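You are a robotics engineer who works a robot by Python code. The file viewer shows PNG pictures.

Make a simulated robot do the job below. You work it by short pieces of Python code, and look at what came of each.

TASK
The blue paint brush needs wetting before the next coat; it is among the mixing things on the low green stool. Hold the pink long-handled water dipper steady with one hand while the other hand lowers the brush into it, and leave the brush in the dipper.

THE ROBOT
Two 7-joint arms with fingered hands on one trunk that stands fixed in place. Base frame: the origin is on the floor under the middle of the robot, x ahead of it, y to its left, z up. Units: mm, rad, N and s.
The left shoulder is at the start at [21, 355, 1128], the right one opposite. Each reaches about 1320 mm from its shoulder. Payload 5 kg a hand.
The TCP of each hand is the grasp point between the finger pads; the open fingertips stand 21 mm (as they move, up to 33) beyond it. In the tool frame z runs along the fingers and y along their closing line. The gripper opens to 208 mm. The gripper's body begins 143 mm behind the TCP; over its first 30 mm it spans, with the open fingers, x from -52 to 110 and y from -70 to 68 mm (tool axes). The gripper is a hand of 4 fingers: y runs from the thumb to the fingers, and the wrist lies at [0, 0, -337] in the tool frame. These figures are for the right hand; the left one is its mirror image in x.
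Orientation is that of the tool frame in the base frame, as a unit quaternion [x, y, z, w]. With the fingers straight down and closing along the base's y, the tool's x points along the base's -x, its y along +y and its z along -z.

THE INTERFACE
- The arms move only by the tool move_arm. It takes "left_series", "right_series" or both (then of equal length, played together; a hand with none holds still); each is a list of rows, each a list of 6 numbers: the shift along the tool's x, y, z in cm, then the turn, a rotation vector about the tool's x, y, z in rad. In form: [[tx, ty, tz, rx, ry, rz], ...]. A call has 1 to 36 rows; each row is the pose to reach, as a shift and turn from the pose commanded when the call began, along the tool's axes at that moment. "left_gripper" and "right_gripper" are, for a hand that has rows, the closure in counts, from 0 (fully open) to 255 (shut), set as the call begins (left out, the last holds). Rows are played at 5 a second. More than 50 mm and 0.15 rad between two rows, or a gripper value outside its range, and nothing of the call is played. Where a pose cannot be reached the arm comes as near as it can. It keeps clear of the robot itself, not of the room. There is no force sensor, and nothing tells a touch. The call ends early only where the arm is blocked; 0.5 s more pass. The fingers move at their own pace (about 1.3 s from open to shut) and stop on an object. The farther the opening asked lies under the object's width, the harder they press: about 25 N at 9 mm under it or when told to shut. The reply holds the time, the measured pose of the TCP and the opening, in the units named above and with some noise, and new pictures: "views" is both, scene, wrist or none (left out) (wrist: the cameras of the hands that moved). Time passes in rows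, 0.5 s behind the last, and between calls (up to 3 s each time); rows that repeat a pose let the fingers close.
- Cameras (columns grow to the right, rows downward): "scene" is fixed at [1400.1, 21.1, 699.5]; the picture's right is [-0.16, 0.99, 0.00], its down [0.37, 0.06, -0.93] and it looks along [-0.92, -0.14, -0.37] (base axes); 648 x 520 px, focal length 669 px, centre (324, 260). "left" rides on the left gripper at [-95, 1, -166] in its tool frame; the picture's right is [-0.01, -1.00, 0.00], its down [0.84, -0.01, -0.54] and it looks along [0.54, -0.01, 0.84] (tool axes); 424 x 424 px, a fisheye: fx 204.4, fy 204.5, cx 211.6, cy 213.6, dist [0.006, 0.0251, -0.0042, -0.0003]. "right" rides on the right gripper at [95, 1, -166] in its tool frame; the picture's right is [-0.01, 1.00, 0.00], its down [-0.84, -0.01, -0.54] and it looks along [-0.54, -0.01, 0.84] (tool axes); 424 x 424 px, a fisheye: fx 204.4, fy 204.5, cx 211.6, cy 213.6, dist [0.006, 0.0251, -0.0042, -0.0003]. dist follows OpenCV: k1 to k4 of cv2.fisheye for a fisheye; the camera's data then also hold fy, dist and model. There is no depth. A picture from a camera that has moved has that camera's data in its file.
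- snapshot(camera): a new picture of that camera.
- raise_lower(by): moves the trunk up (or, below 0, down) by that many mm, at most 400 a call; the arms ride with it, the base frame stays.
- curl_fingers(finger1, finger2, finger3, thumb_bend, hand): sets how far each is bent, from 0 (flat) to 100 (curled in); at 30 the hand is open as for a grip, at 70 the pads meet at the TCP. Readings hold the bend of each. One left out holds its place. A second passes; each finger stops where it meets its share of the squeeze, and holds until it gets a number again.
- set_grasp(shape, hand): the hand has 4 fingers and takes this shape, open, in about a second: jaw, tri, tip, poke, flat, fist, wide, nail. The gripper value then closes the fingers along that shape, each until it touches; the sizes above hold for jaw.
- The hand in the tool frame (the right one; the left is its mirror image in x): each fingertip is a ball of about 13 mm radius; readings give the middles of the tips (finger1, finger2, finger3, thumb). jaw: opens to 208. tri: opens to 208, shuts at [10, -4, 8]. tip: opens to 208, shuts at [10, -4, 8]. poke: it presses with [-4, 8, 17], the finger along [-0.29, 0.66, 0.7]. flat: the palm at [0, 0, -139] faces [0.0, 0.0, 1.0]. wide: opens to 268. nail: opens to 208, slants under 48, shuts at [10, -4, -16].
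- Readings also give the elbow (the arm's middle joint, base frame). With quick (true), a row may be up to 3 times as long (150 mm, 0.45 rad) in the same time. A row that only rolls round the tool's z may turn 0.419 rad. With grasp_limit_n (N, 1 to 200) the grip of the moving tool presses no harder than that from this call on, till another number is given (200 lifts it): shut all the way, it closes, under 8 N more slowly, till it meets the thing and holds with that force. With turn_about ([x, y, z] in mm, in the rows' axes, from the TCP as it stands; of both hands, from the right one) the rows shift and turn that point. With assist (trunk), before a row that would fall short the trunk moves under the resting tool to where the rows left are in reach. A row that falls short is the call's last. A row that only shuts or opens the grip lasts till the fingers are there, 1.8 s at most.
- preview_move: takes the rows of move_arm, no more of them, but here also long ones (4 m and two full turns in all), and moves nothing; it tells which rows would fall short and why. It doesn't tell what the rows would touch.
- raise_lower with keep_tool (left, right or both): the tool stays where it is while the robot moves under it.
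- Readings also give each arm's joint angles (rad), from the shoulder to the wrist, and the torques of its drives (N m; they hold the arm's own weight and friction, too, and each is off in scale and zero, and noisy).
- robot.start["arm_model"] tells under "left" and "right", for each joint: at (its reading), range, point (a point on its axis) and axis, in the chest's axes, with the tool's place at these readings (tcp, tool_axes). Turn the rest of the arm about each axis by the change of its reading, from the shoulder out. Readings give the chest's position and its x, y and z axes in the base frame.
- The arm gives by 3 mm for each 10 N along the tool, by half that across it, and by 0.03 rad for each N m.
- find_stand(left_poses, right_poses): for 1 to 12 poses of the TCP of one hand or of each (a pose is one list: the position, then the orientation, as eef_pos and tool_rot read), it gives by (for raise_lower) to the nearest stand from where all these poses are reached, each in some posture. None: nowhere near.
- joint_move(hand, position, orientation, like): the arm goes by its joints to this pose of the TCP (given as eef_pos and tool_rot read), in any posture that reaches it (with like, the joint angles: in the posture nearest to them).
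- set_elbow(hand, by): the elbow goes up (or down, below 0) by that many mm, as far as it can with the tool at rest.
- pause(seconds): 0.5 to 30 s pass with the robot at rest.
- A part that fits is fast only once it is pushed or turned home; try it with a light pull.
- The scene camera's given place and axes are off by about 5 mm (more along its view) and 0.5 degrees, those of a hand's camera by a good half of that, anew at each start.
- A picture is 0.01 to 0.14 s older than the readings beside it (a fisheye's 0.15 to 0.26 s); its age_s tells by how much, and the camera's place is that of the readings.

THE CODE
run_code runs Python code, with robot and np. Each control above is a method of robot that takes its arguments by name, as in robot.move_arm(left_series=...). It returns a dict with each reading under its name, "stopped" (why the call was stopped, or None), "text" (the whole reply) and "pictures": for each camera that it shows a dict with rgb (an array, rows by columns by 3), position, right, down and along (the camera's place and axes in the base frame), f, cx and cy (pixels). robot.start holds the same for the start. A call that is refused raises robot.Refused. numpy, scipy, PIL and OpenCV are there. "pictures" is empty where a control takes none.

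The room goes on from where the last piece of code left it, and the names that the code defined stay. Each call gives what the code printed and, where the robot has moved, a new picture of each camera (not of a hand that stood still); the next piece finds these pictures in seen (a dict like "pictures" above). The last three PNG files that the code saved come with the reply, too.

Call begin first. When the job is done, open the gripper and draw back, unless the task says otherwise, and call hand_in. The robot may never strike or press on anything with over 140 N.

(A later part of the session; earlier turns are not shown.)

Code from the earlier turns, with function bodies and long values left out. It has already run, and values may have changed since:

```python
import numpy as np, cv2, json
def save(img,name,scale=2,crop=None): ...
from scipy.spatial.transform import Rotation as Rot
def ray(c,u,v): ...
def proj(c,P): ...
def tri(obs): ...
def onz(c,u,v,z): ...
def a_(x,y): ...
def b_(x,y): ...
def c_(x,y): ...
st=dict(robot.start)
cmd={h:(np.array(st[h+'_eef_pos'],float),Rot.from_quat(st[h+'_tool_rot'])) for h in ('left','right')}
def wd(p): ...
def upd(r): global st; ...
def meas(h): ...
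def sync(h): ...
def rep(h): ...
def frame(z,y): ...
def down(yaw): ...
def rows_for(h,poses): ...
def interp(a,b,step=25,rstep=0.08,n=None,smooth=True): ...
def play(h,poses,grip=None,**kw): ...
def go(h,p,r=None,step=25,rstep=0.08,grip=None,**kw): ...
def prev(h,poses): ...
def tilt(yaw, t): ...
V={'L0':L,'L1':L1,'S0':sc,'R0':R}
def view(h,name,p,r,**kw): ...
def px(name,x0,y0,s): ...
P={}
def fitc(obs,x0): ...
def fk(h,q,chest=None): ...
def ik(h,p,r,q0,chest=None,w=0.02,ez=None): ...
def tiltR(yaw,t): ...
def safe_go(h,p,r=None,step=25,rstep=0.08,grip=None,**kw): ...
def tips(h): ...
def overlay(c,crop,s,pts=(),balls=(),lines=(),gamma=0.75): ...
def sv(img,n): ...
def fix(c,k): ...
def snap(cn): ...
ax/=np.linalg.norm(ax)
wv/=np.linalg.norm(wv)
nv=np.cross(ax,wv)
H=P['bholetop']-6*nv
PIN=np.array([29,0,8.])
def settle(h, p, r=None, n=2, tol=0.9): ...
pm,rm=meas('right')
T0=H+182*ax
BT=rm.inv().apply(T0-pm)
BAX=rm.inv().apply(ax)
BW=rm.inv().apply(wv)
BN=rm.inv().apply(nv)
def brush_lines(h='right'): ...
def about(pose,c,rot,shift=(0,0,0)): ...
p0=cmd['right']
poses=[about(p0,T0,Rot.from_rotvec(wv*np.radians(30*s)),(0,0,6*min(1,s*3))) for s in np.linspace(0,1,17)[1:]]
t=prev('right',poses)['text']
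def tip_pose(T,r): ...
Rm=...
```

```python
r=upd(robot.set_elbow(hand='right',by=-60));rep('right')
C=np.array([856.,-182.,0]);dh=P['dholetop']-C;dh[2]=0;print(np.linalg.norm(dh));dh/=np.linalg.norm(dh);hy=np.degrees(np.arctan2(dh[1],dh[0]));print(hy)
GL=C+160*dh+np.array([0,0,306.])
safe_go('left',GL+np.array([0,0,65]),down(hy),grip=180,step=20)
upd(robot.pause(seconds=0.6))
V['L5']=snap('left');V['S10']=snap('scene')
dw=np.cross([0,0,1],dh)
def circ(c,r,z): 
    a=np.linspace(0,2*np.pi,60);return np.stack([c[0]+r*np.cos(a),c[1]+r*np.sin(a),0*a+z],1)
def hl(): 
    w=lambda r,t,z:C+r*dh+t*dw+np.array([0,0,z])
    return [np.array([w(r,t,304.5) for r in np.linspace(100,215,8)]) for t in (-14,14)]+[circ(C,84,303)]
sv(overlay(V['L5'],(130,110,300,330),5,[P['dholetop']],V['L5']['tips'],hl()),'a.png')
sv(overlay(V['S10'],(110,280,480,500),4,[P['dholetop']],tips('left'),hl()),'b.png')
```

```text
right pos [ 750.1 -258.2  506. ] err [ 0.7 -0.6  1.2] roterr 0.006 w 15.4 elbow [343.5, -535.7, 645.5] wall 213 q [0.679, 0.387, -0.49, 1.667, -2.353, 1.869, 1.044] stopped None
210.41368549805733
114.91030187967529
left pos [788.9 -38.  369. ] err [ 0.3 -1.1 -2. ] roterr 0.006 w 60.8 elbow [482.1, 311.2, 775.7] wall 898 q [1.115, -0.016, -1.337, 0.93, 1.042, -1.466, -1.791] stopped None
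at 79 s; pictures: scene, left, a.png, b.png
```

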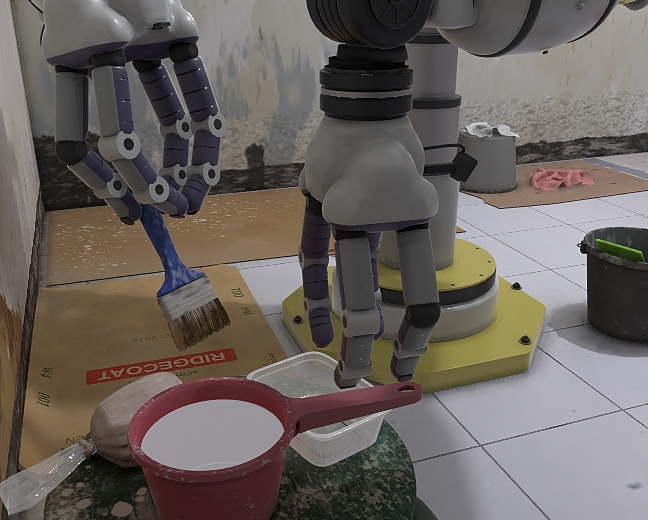

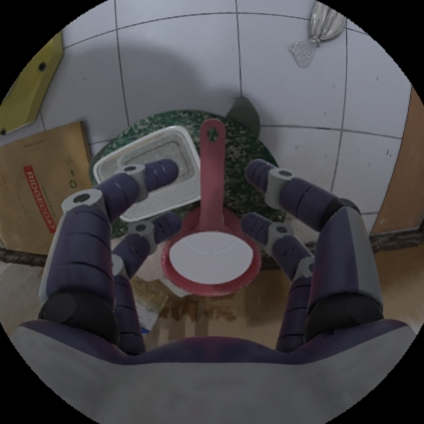

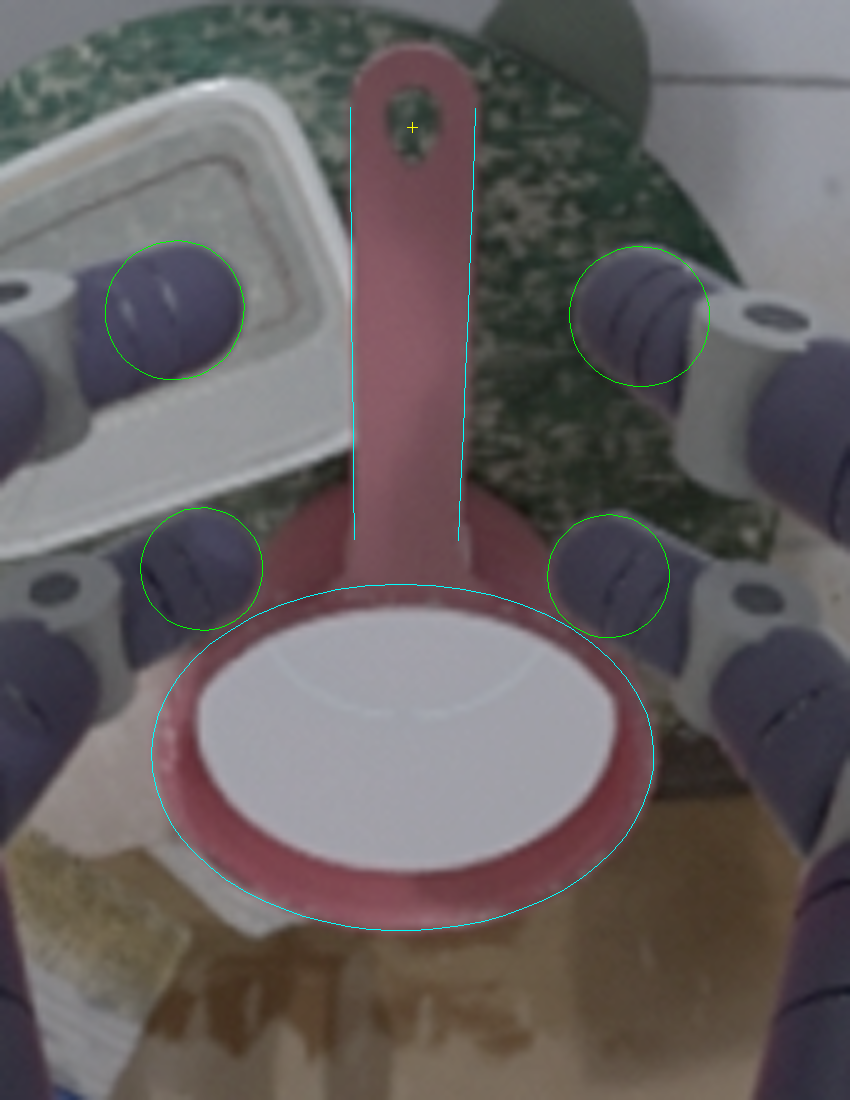

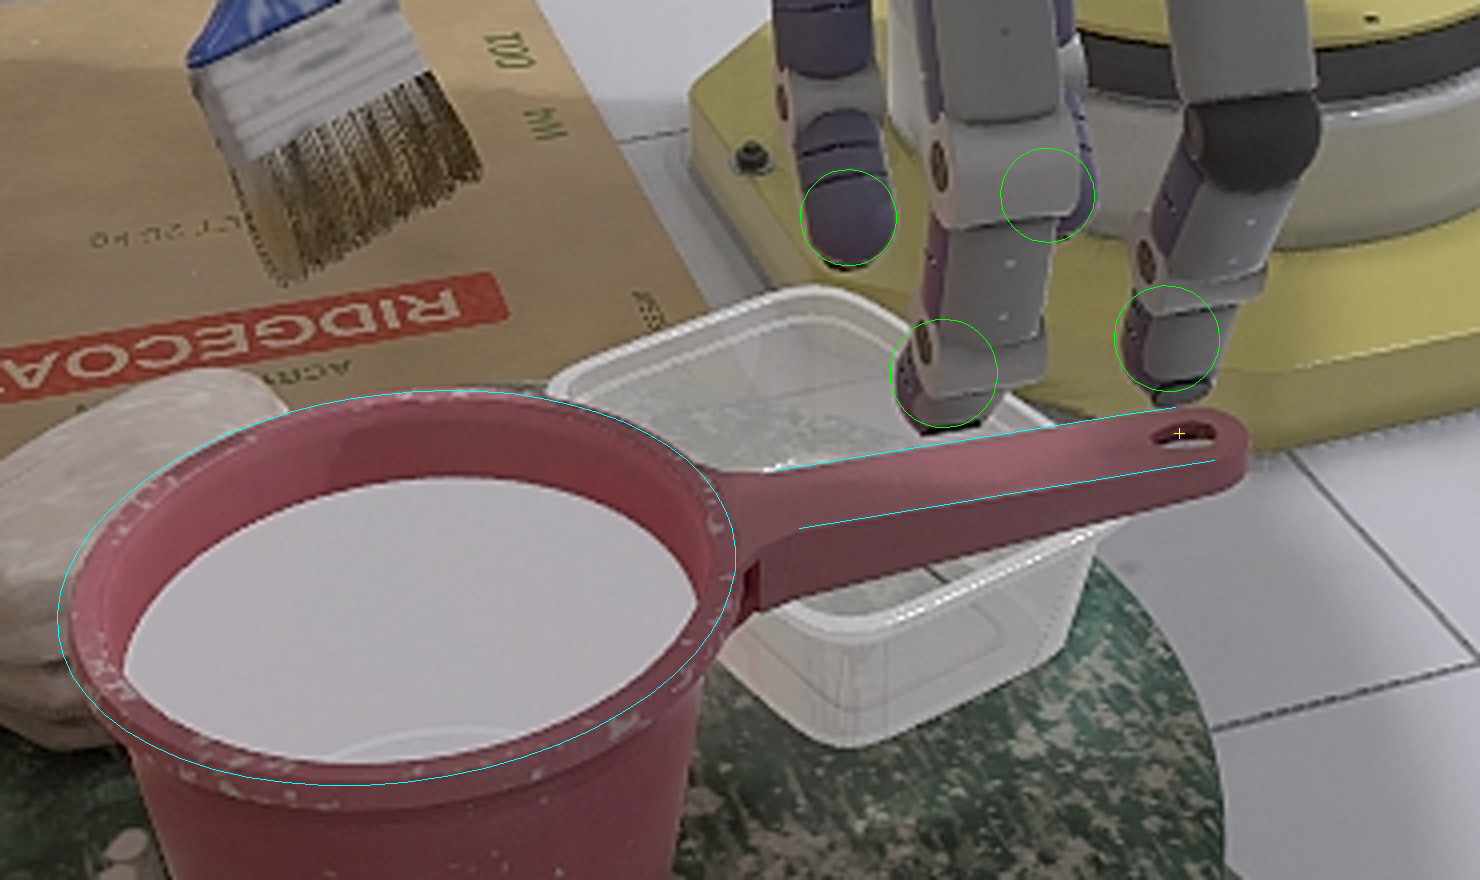

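```python
GL=np.array([789.2,-36.8,305.5])
safe_go('left',GL,down(hy),grip=195,step=10)
upd(robot.pause(seconds=0.8));rep('left')
V['L6']=snap('left');V['S11']=snap('scene');V['R9']=snap('right')
print(tips('left'))
sv(overlay(V['L6'],(140,120,290,300),6,[P['dholetop']],V['L6']['tips'],hl()),'a.png')
sv(overlay(V['S11'],(260,330,450,470),6,[P['dholetop']],tips('left'),hl()),'b.png')
```

```text
left pos [787.3 -35.6 306.7] err [-1.9  1.2  1.2] roterr 0.002 w 48.1 elbow [466.4, 292.6, 753.7] wall 889 q [1.063, -0.054, -1.349, 0.815, 1.009, -1.377, -1.843] stopped None
left pos [787.2 -35.7 306.9] err [-2.   1.1  1.4] roterr 0.003 w 48.1 elbow [466.4, 292.6, 753.7] wall 889 q [1.063, -0.052, -1.349, 0.819, 1.009, -1.375, -1.841] stopped None
[[741.9 -25.1 299.2]
 [766.  -77.5 298.9]
 [833.5 -46.5 299.3]
 [808.6   6.9 298.7]]
at 82 s; pictures: scene, left, a.png, b.png
```

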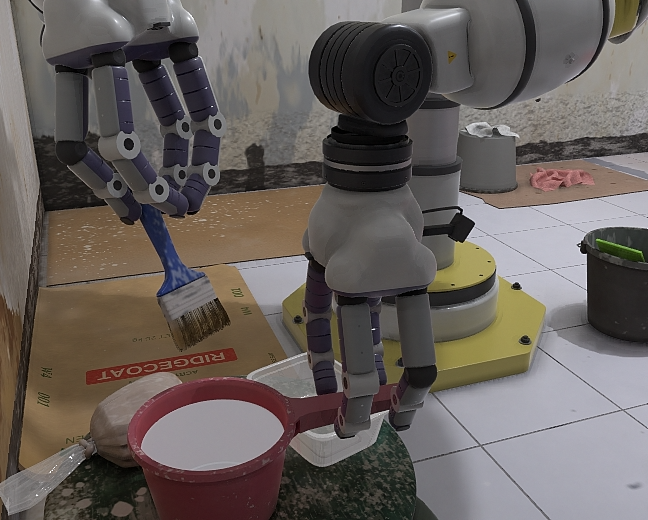

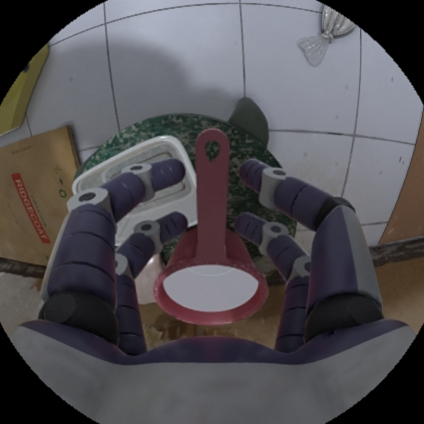

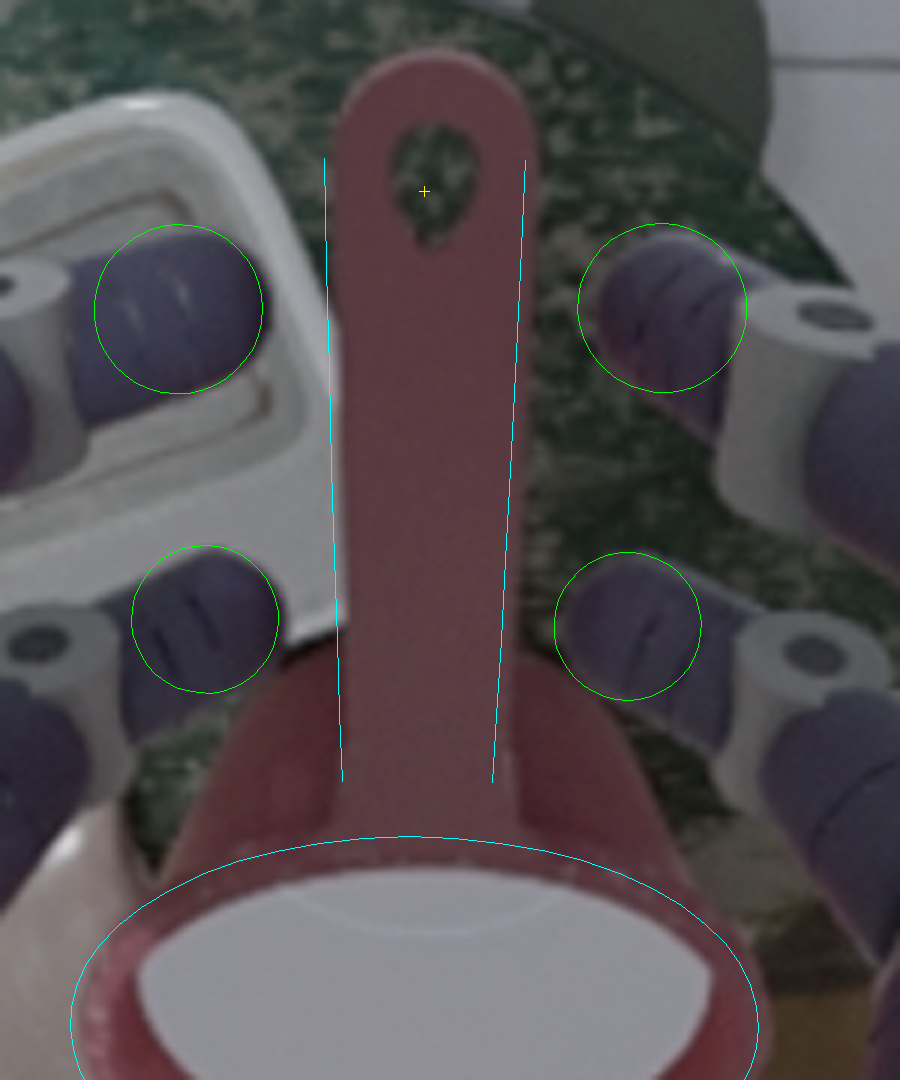

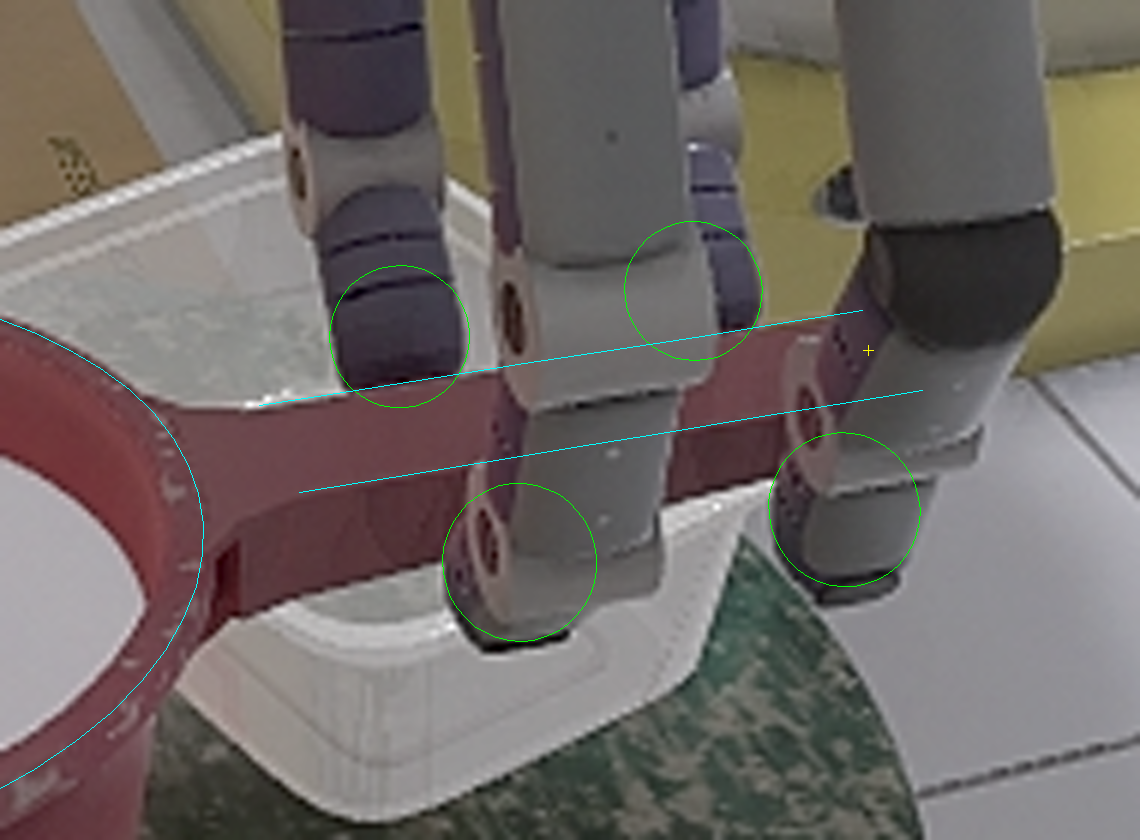

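```python
r=play('left',[cmd['left']]*12,grip=255,grasp_limit_n=6);print(r['left_fingertips'])
r=play('left',[cmd['left']]*6,grip=255,grasp_limit_n=15);print(r['left_fingertips'])
V['L7']=snap('left');V['S12']=snap('scene')
sv(overlay(V['L7'],(140,120,290,340),5,[P['dholetop']],(),hl()),'a.png')
sv(overlay(V['S12'],(110,170,480,500),3.5,[P['dholetop']],(),hl()+brush_lines()),'b.png')
```

```text
left pos [787.1 -35.7 306.7] err [-2.1  1.1  1.2] roterr 0.004 w 25.1 elbow [466.4, 292.6, 753.7] wall 889 q [1.063, -0.054, -1.349, 0.819, 1.007, -1.377, -1.84] stopped None
[[-28.8, 25.1, 8.2], [29.3, 24.9, 8.5], [28.4, -25.9, 7.9], [-28.7, -24.8, 8.1]]
left pos [787.1 -35.7 306.5] err [-2.1  1.1  1. ] roterr 0.004 w 24.0 elbow [466.4, 292.6, 753.7] wall 889 q [1.063, -0.054, -1.349, 0.819, 1.007, -1.377, -1.84] stopped None
[[-28.8, 25.1, 8.2], [29.0, 24.3, 8.6], [28.5, -25.4, 8.4], [-29.8, -24.7, 8.3]]
at 87 s; pictures: scene, left, a.png, b.png
```

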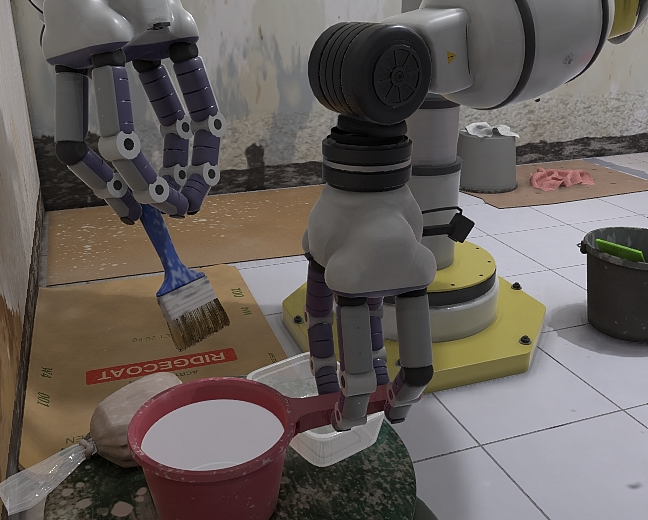

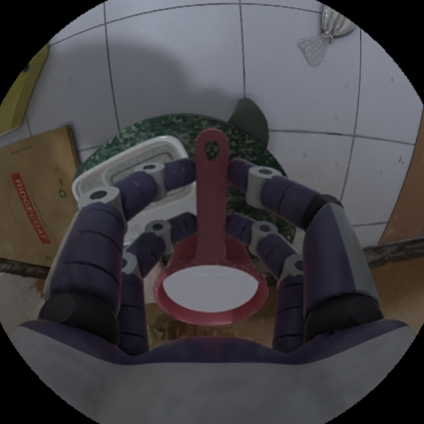

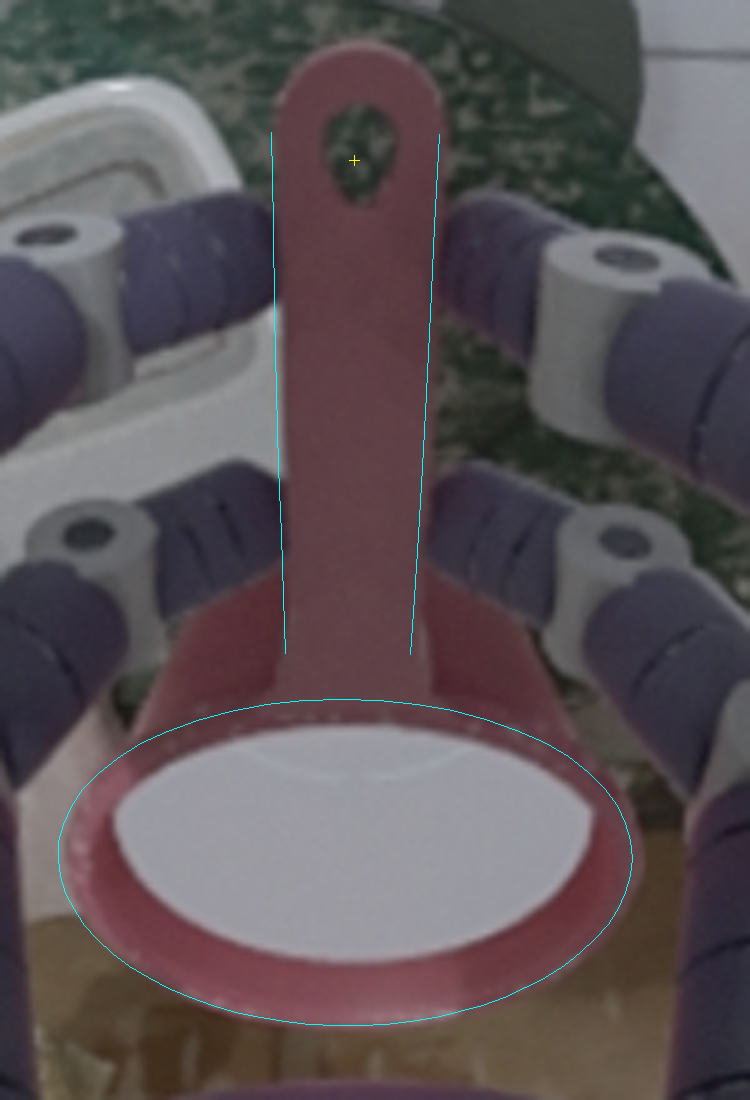

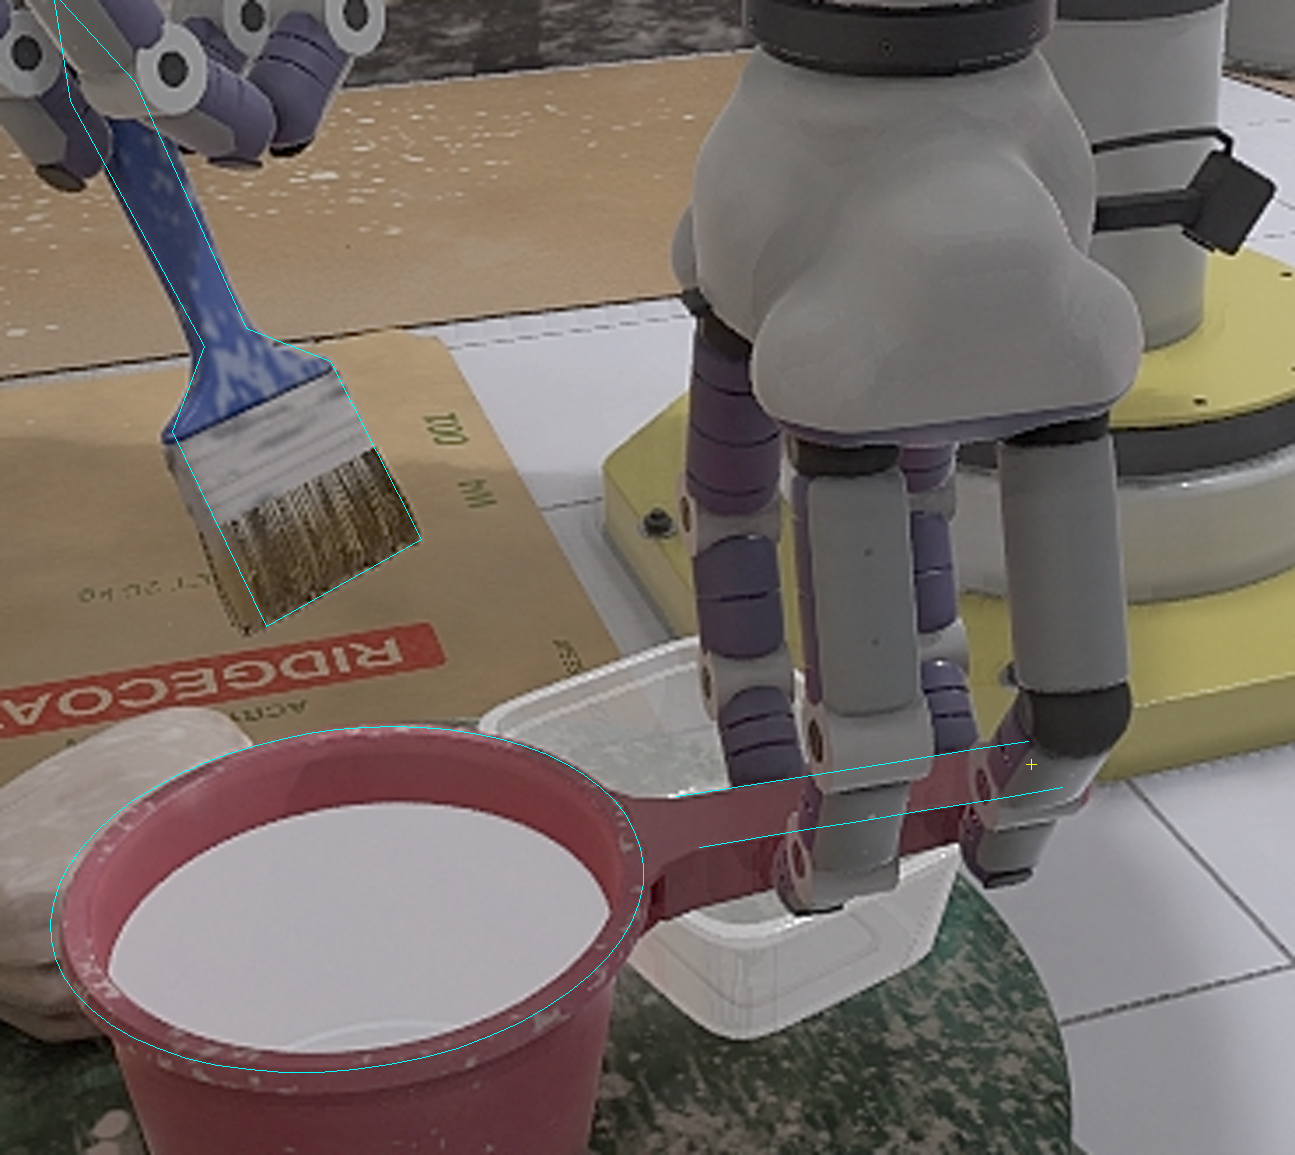

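```python
C=np.array([856.5,-180.5,0]);u=np.array([np.cos(np.radians(65)),np.sin(np.radians(65)),0]);Z=np.array([0,0,1.])
safe_go('right',tip_pose(C+14*u+335*Z,Rm),Rm,step=12)
upd(robot.pause(seconds=0.6));rep('left')
V['L8']=snap('left');V['S13']=snap('scene');V['R10']=snap('right')
sv(overlay(V['L8'],(130,220,290,360),6,lines=brush_lines()),'a.png')
sv(overlay(V['S13'],(110,220,380,500),4,lines=brush_lines()),'b.png')
sv(overlay(V['R10'],(130,95,300,265),6,lines=brush_lines()+[circ(C,83,303)]),'c.png')
```

```text
right pos [ 838.4 -219.7  484.5] err [ 1.5  0.7 -0.3] roterr 0.007 w 15.6 elbow [408.4, -501.9, 698.0] wall 213 q [0.86, 0.333, -0.66, 1.361, -2.306, 1.707, 1.014] stopped None
left pos [787.1 -35.7 306.5] err [-2.1  1.1  1. ] roterr 0.004 w 24.0 elbow [468.8, 295.5, 756.7] wall 891 q [1.07, -0.052, -1.368, 0.819, 1.025, -1.368, -1.834] stopped None
at 90 s; pictures: scene, right, a.png, b.png, c.png
```

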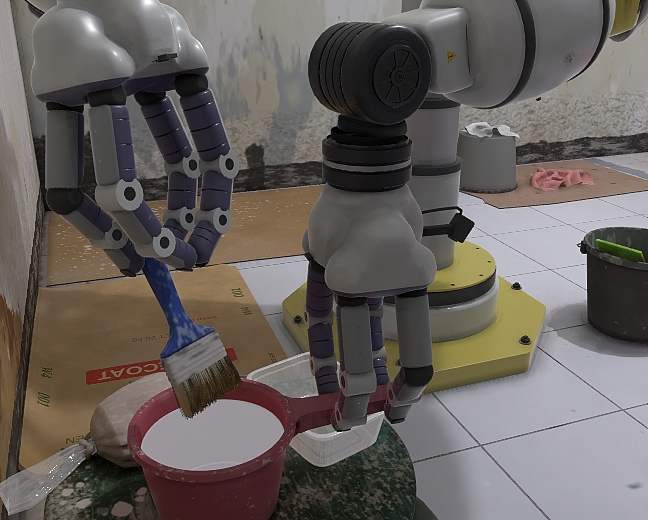

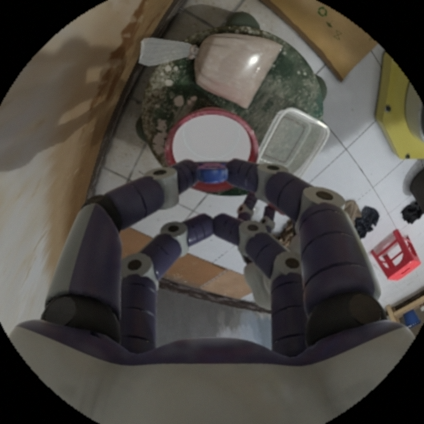

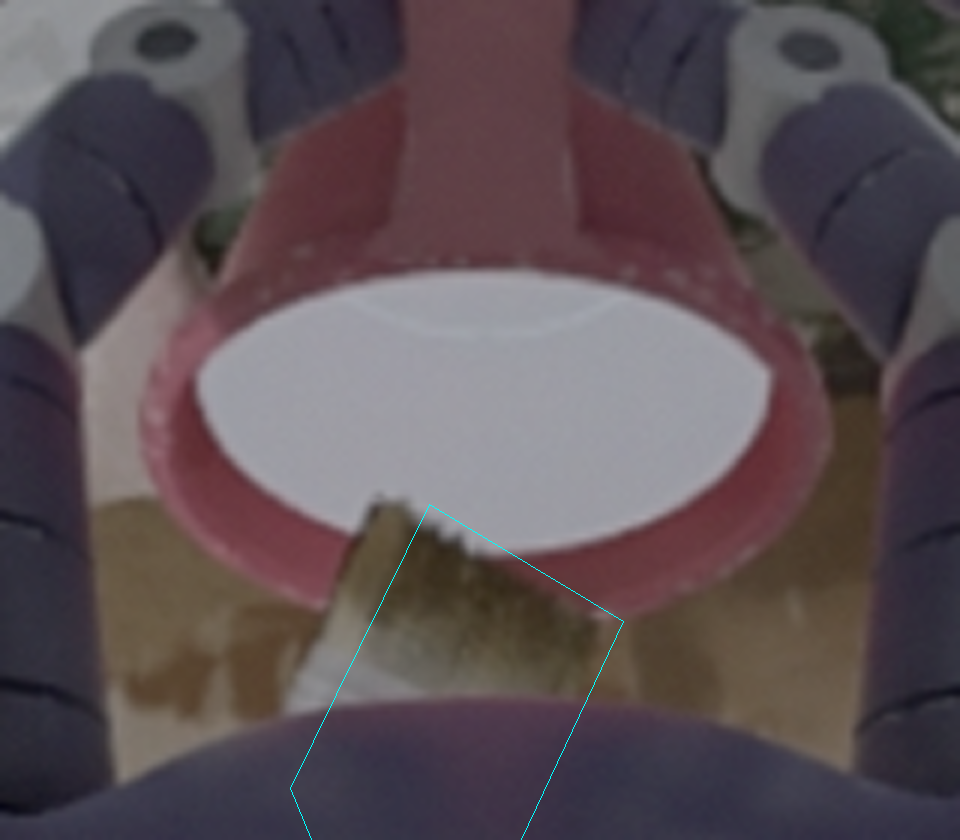

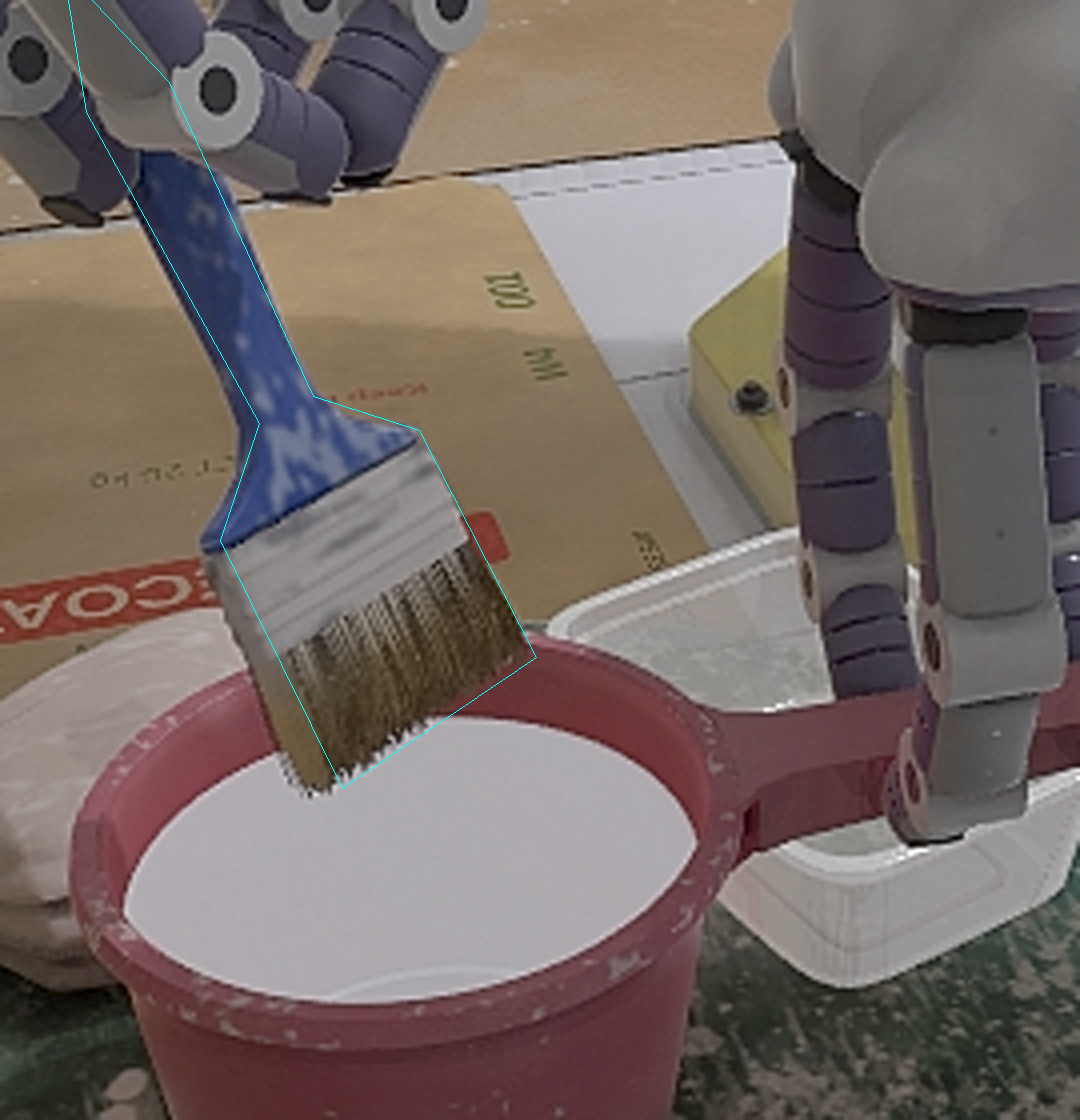

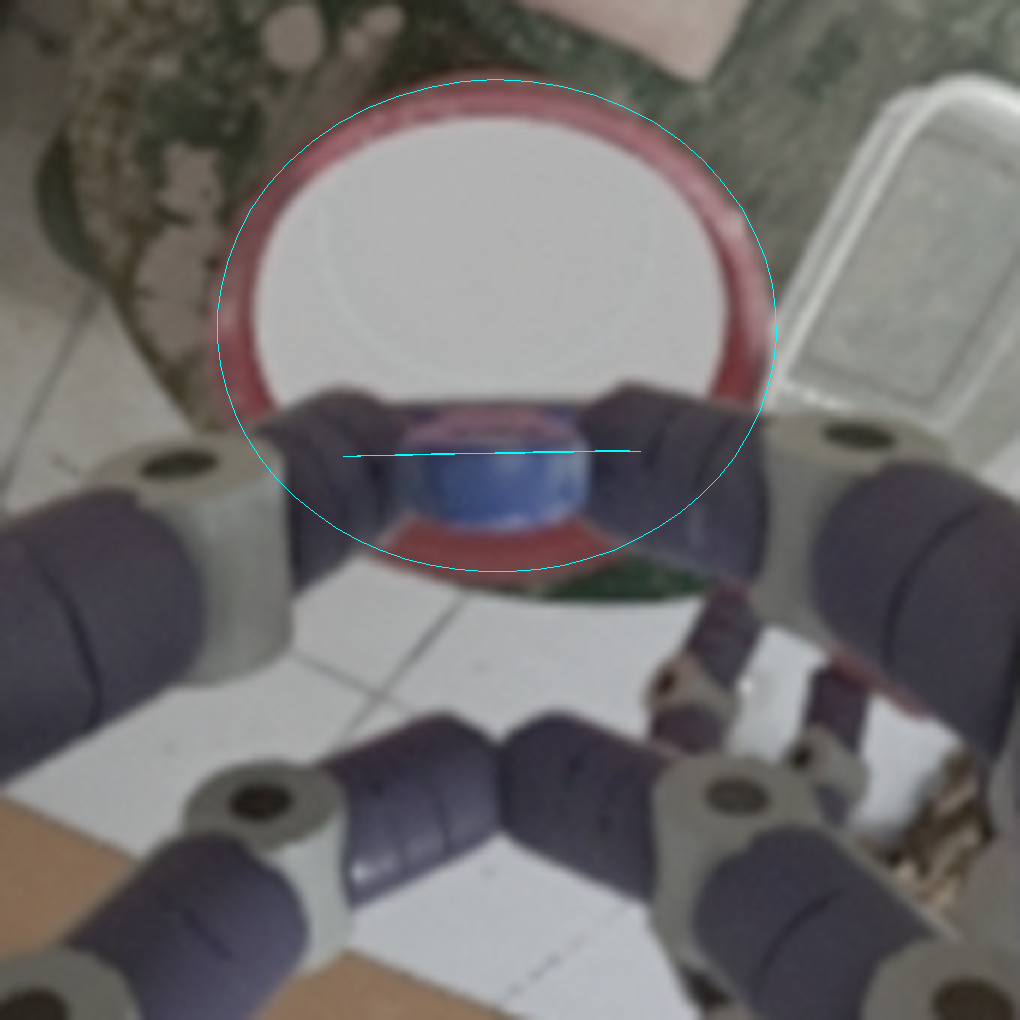

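```python
def pivot(deg):
    global BT,BAX,BN
    Rp=Rot.from_rotvec(BW*np.radians(deg));BT=PIN+Rp.apply(BT-PIN);BAX=Rp.apply(BAX);BN=Rp.apply(BN)
pivot(2.8)
def bstate():
    p,r=meas('right');T=p+r.apply(BT);a=r.apply(BAX)
    print('tip',T,'along u %.1f'%((T-C)@u),'pitch %.1f'%np.degrees(np.arcsin(-a[2])),'pinch',p+r.apply(PIN))
bstate()
Rm=tilt(65,15)
safe_go('right',tip_pose(C+14*u+222*Z,Rm),Rm,step=6)
upd(robot.pause(seconds=0.6));rep('left');bstate()
V['L9']=snap('left');V['S14']=snap('scene');V['R11']=snap('right')
sv(overlay(V['L9'],(130,220,290,360),6,lines=brush_lines()),'a.png')
sv(overlay(V['S14'],(90,280,360,520),4,lines=brush_lines()),'b.png')
sv(overlay(V['R11'],(130,75,300,245),6,lines=brush_lines()+[circ(C,83,303)]),'c.png')
```

```text
tip [ 860.9 -173.1  330.7] along u 8.5 pitch 60.4 pinch [ 827.  -244.1  470.5]
right pos [ 834.5 -221.1  371.6] err [-1.8  0.4 -1.3] roterr 0.004 w 15.6 elbow [371.9, -502.8, 658.4] wall 229 q [0.754, 0.337, -0.668, 1.281, -2.327, 1.506, 0.932] stopped None
left pos [787.  -35.7 306.5] err [-2.2  1.1  1. ] roterr 0.004 w 24.0 elbow [466.7, 291.8, 756.5] wall 888 q [1.072, -0.051, -1.368, 0.822, 1.025, -1.372, -1.833] stopped None
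tip [ 860.6 -167.2  221. ] along u 13.8 pitch 57.4 pinch [ 823.5 -244.7  356.5]
at 94 s; pictures: scene, right, a.png, b.png, c.png
```

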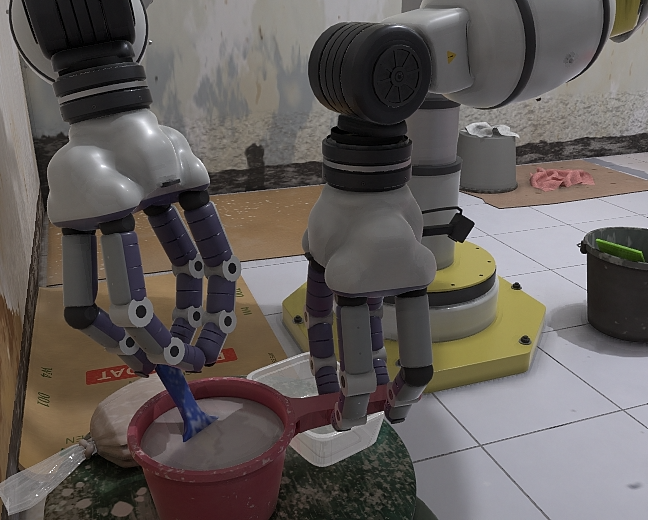

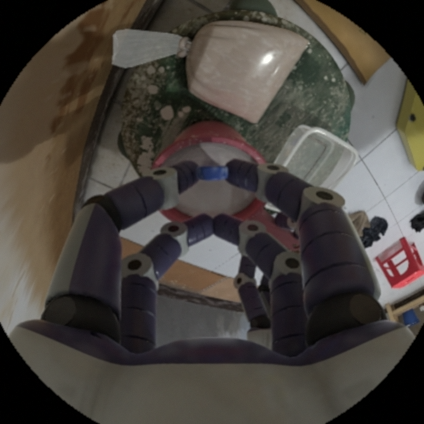

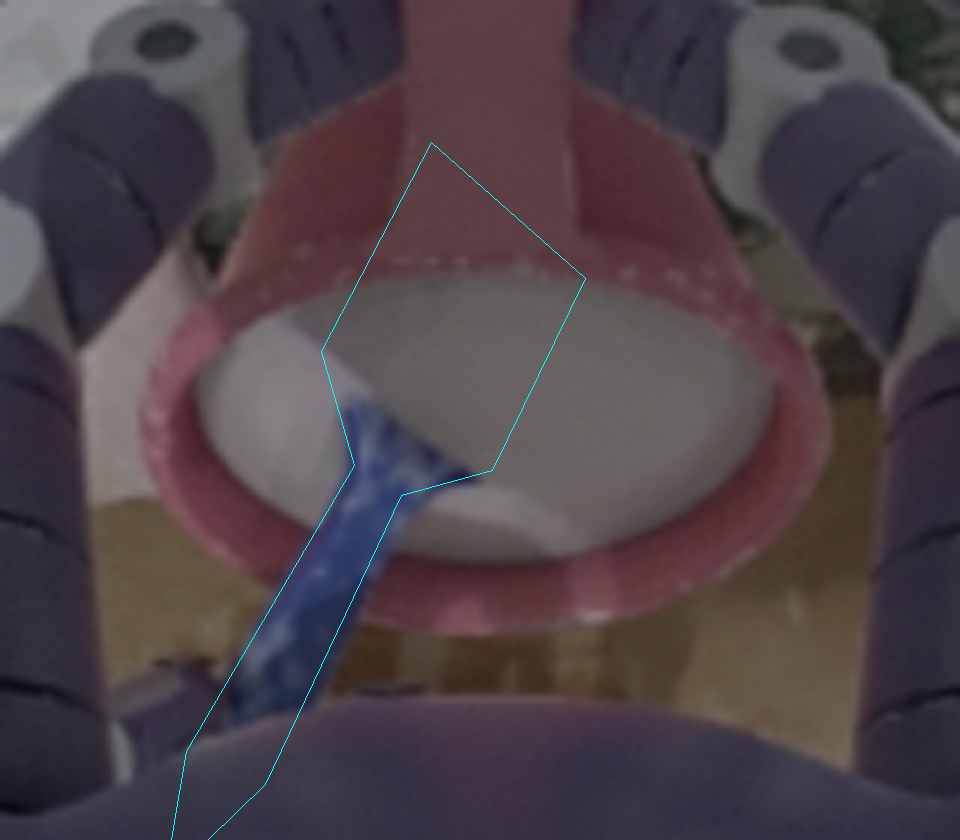

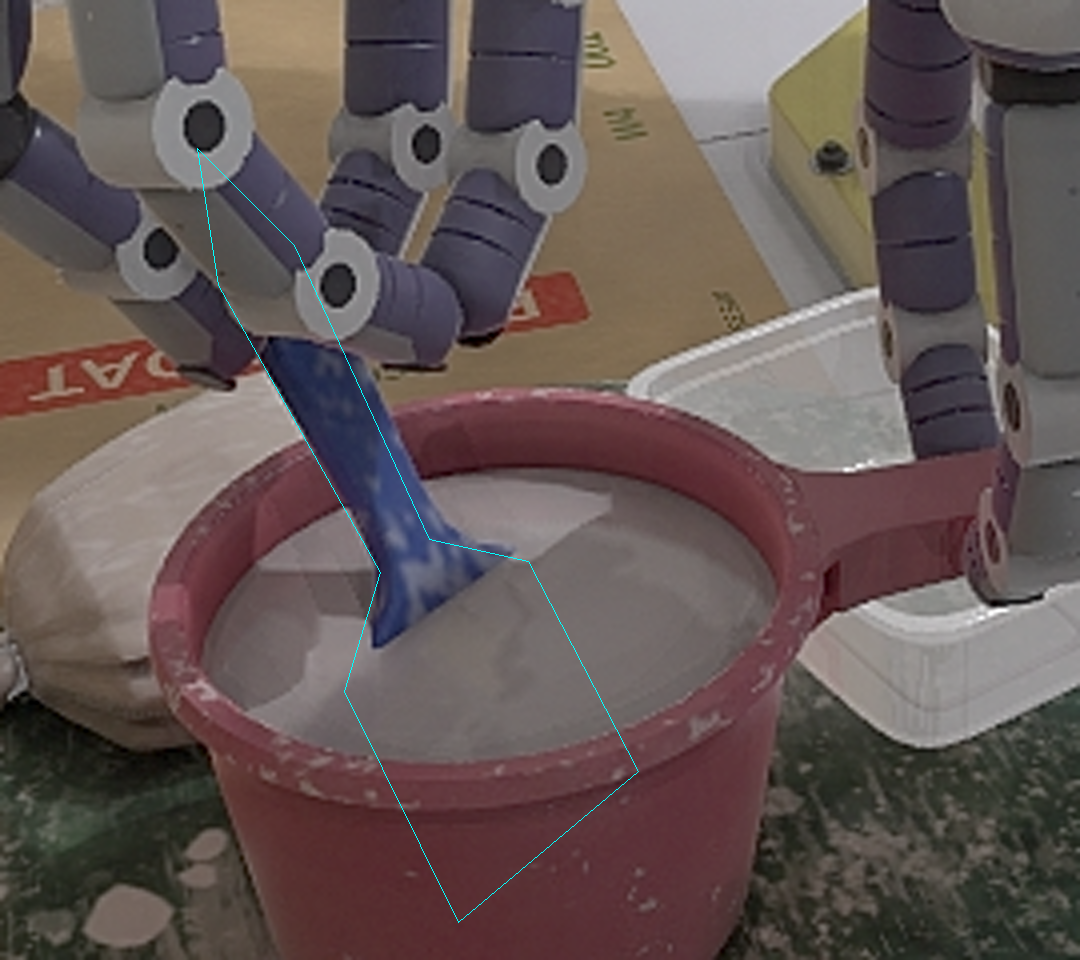

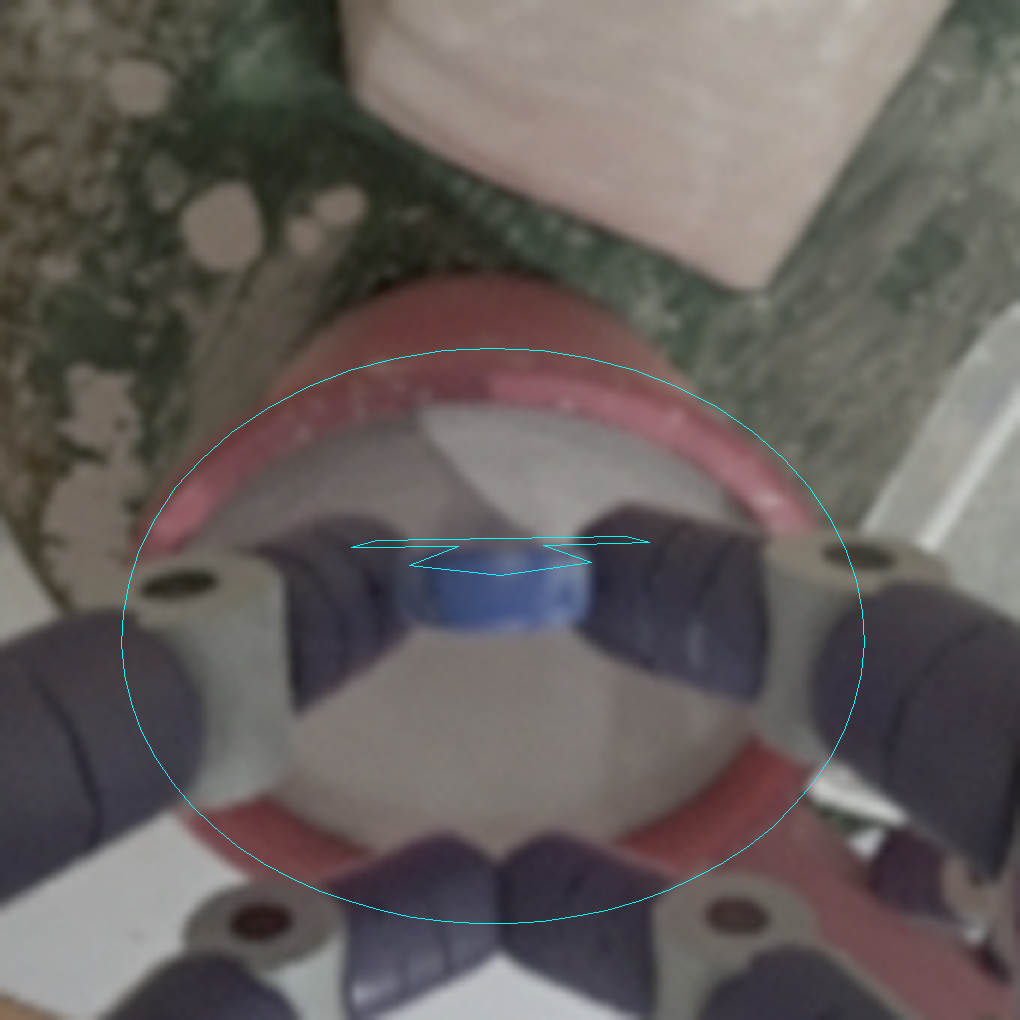

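```python
Rf=tilt(65,22)
safe_go('right',tip_pose(C+13*u+211*Z,Rf),Rf,step=4,rstep=0.015)
upd(robot.pause(seconds=0.6));rep('left');bstate()
V['L10']=snap('left');V['S15']=snap('scene');V['R12']=snap('right')
sv(overlay(V['L10'],(130,220,290,360),6,lines=brush_lines()),'a.png')
sv(overlay(V['S15'],(90,320,310,500),5,lines=brush_lines()),'b.png')
sv(overlay(V['R12'],(150,115,280,245),7,lines=[circ(C,76,303)]),'c.png')
```

```text
right pos [ 826.4 -239.6  353.3] err [-1.9 -1.  -0.2] roterr 0.007 w 15.6 elbow [338.9, -527.6, 640.6] wall 223 q [0.672, 0.391, -0.606, 1.316, -2.25, 1.401, 0.857] stopped None
left pos [787.  -35.8 306.5] err [-2.2  1.   1. ] roterr 0.004 w 24.0 elbow [468.9, 294.6, 755.6] wall 890 q [1.072, -0.051, -1.368, 0.824, 1.025, -1.372, -1.833] stopped None
tip [ 858.8 -167.1  210.9] along u 13.1 pitch 50.4 pinch [ 816.  -259.4  335. ]
at 97 s; pictures: scene, right, a.png, b.png, c.png
```

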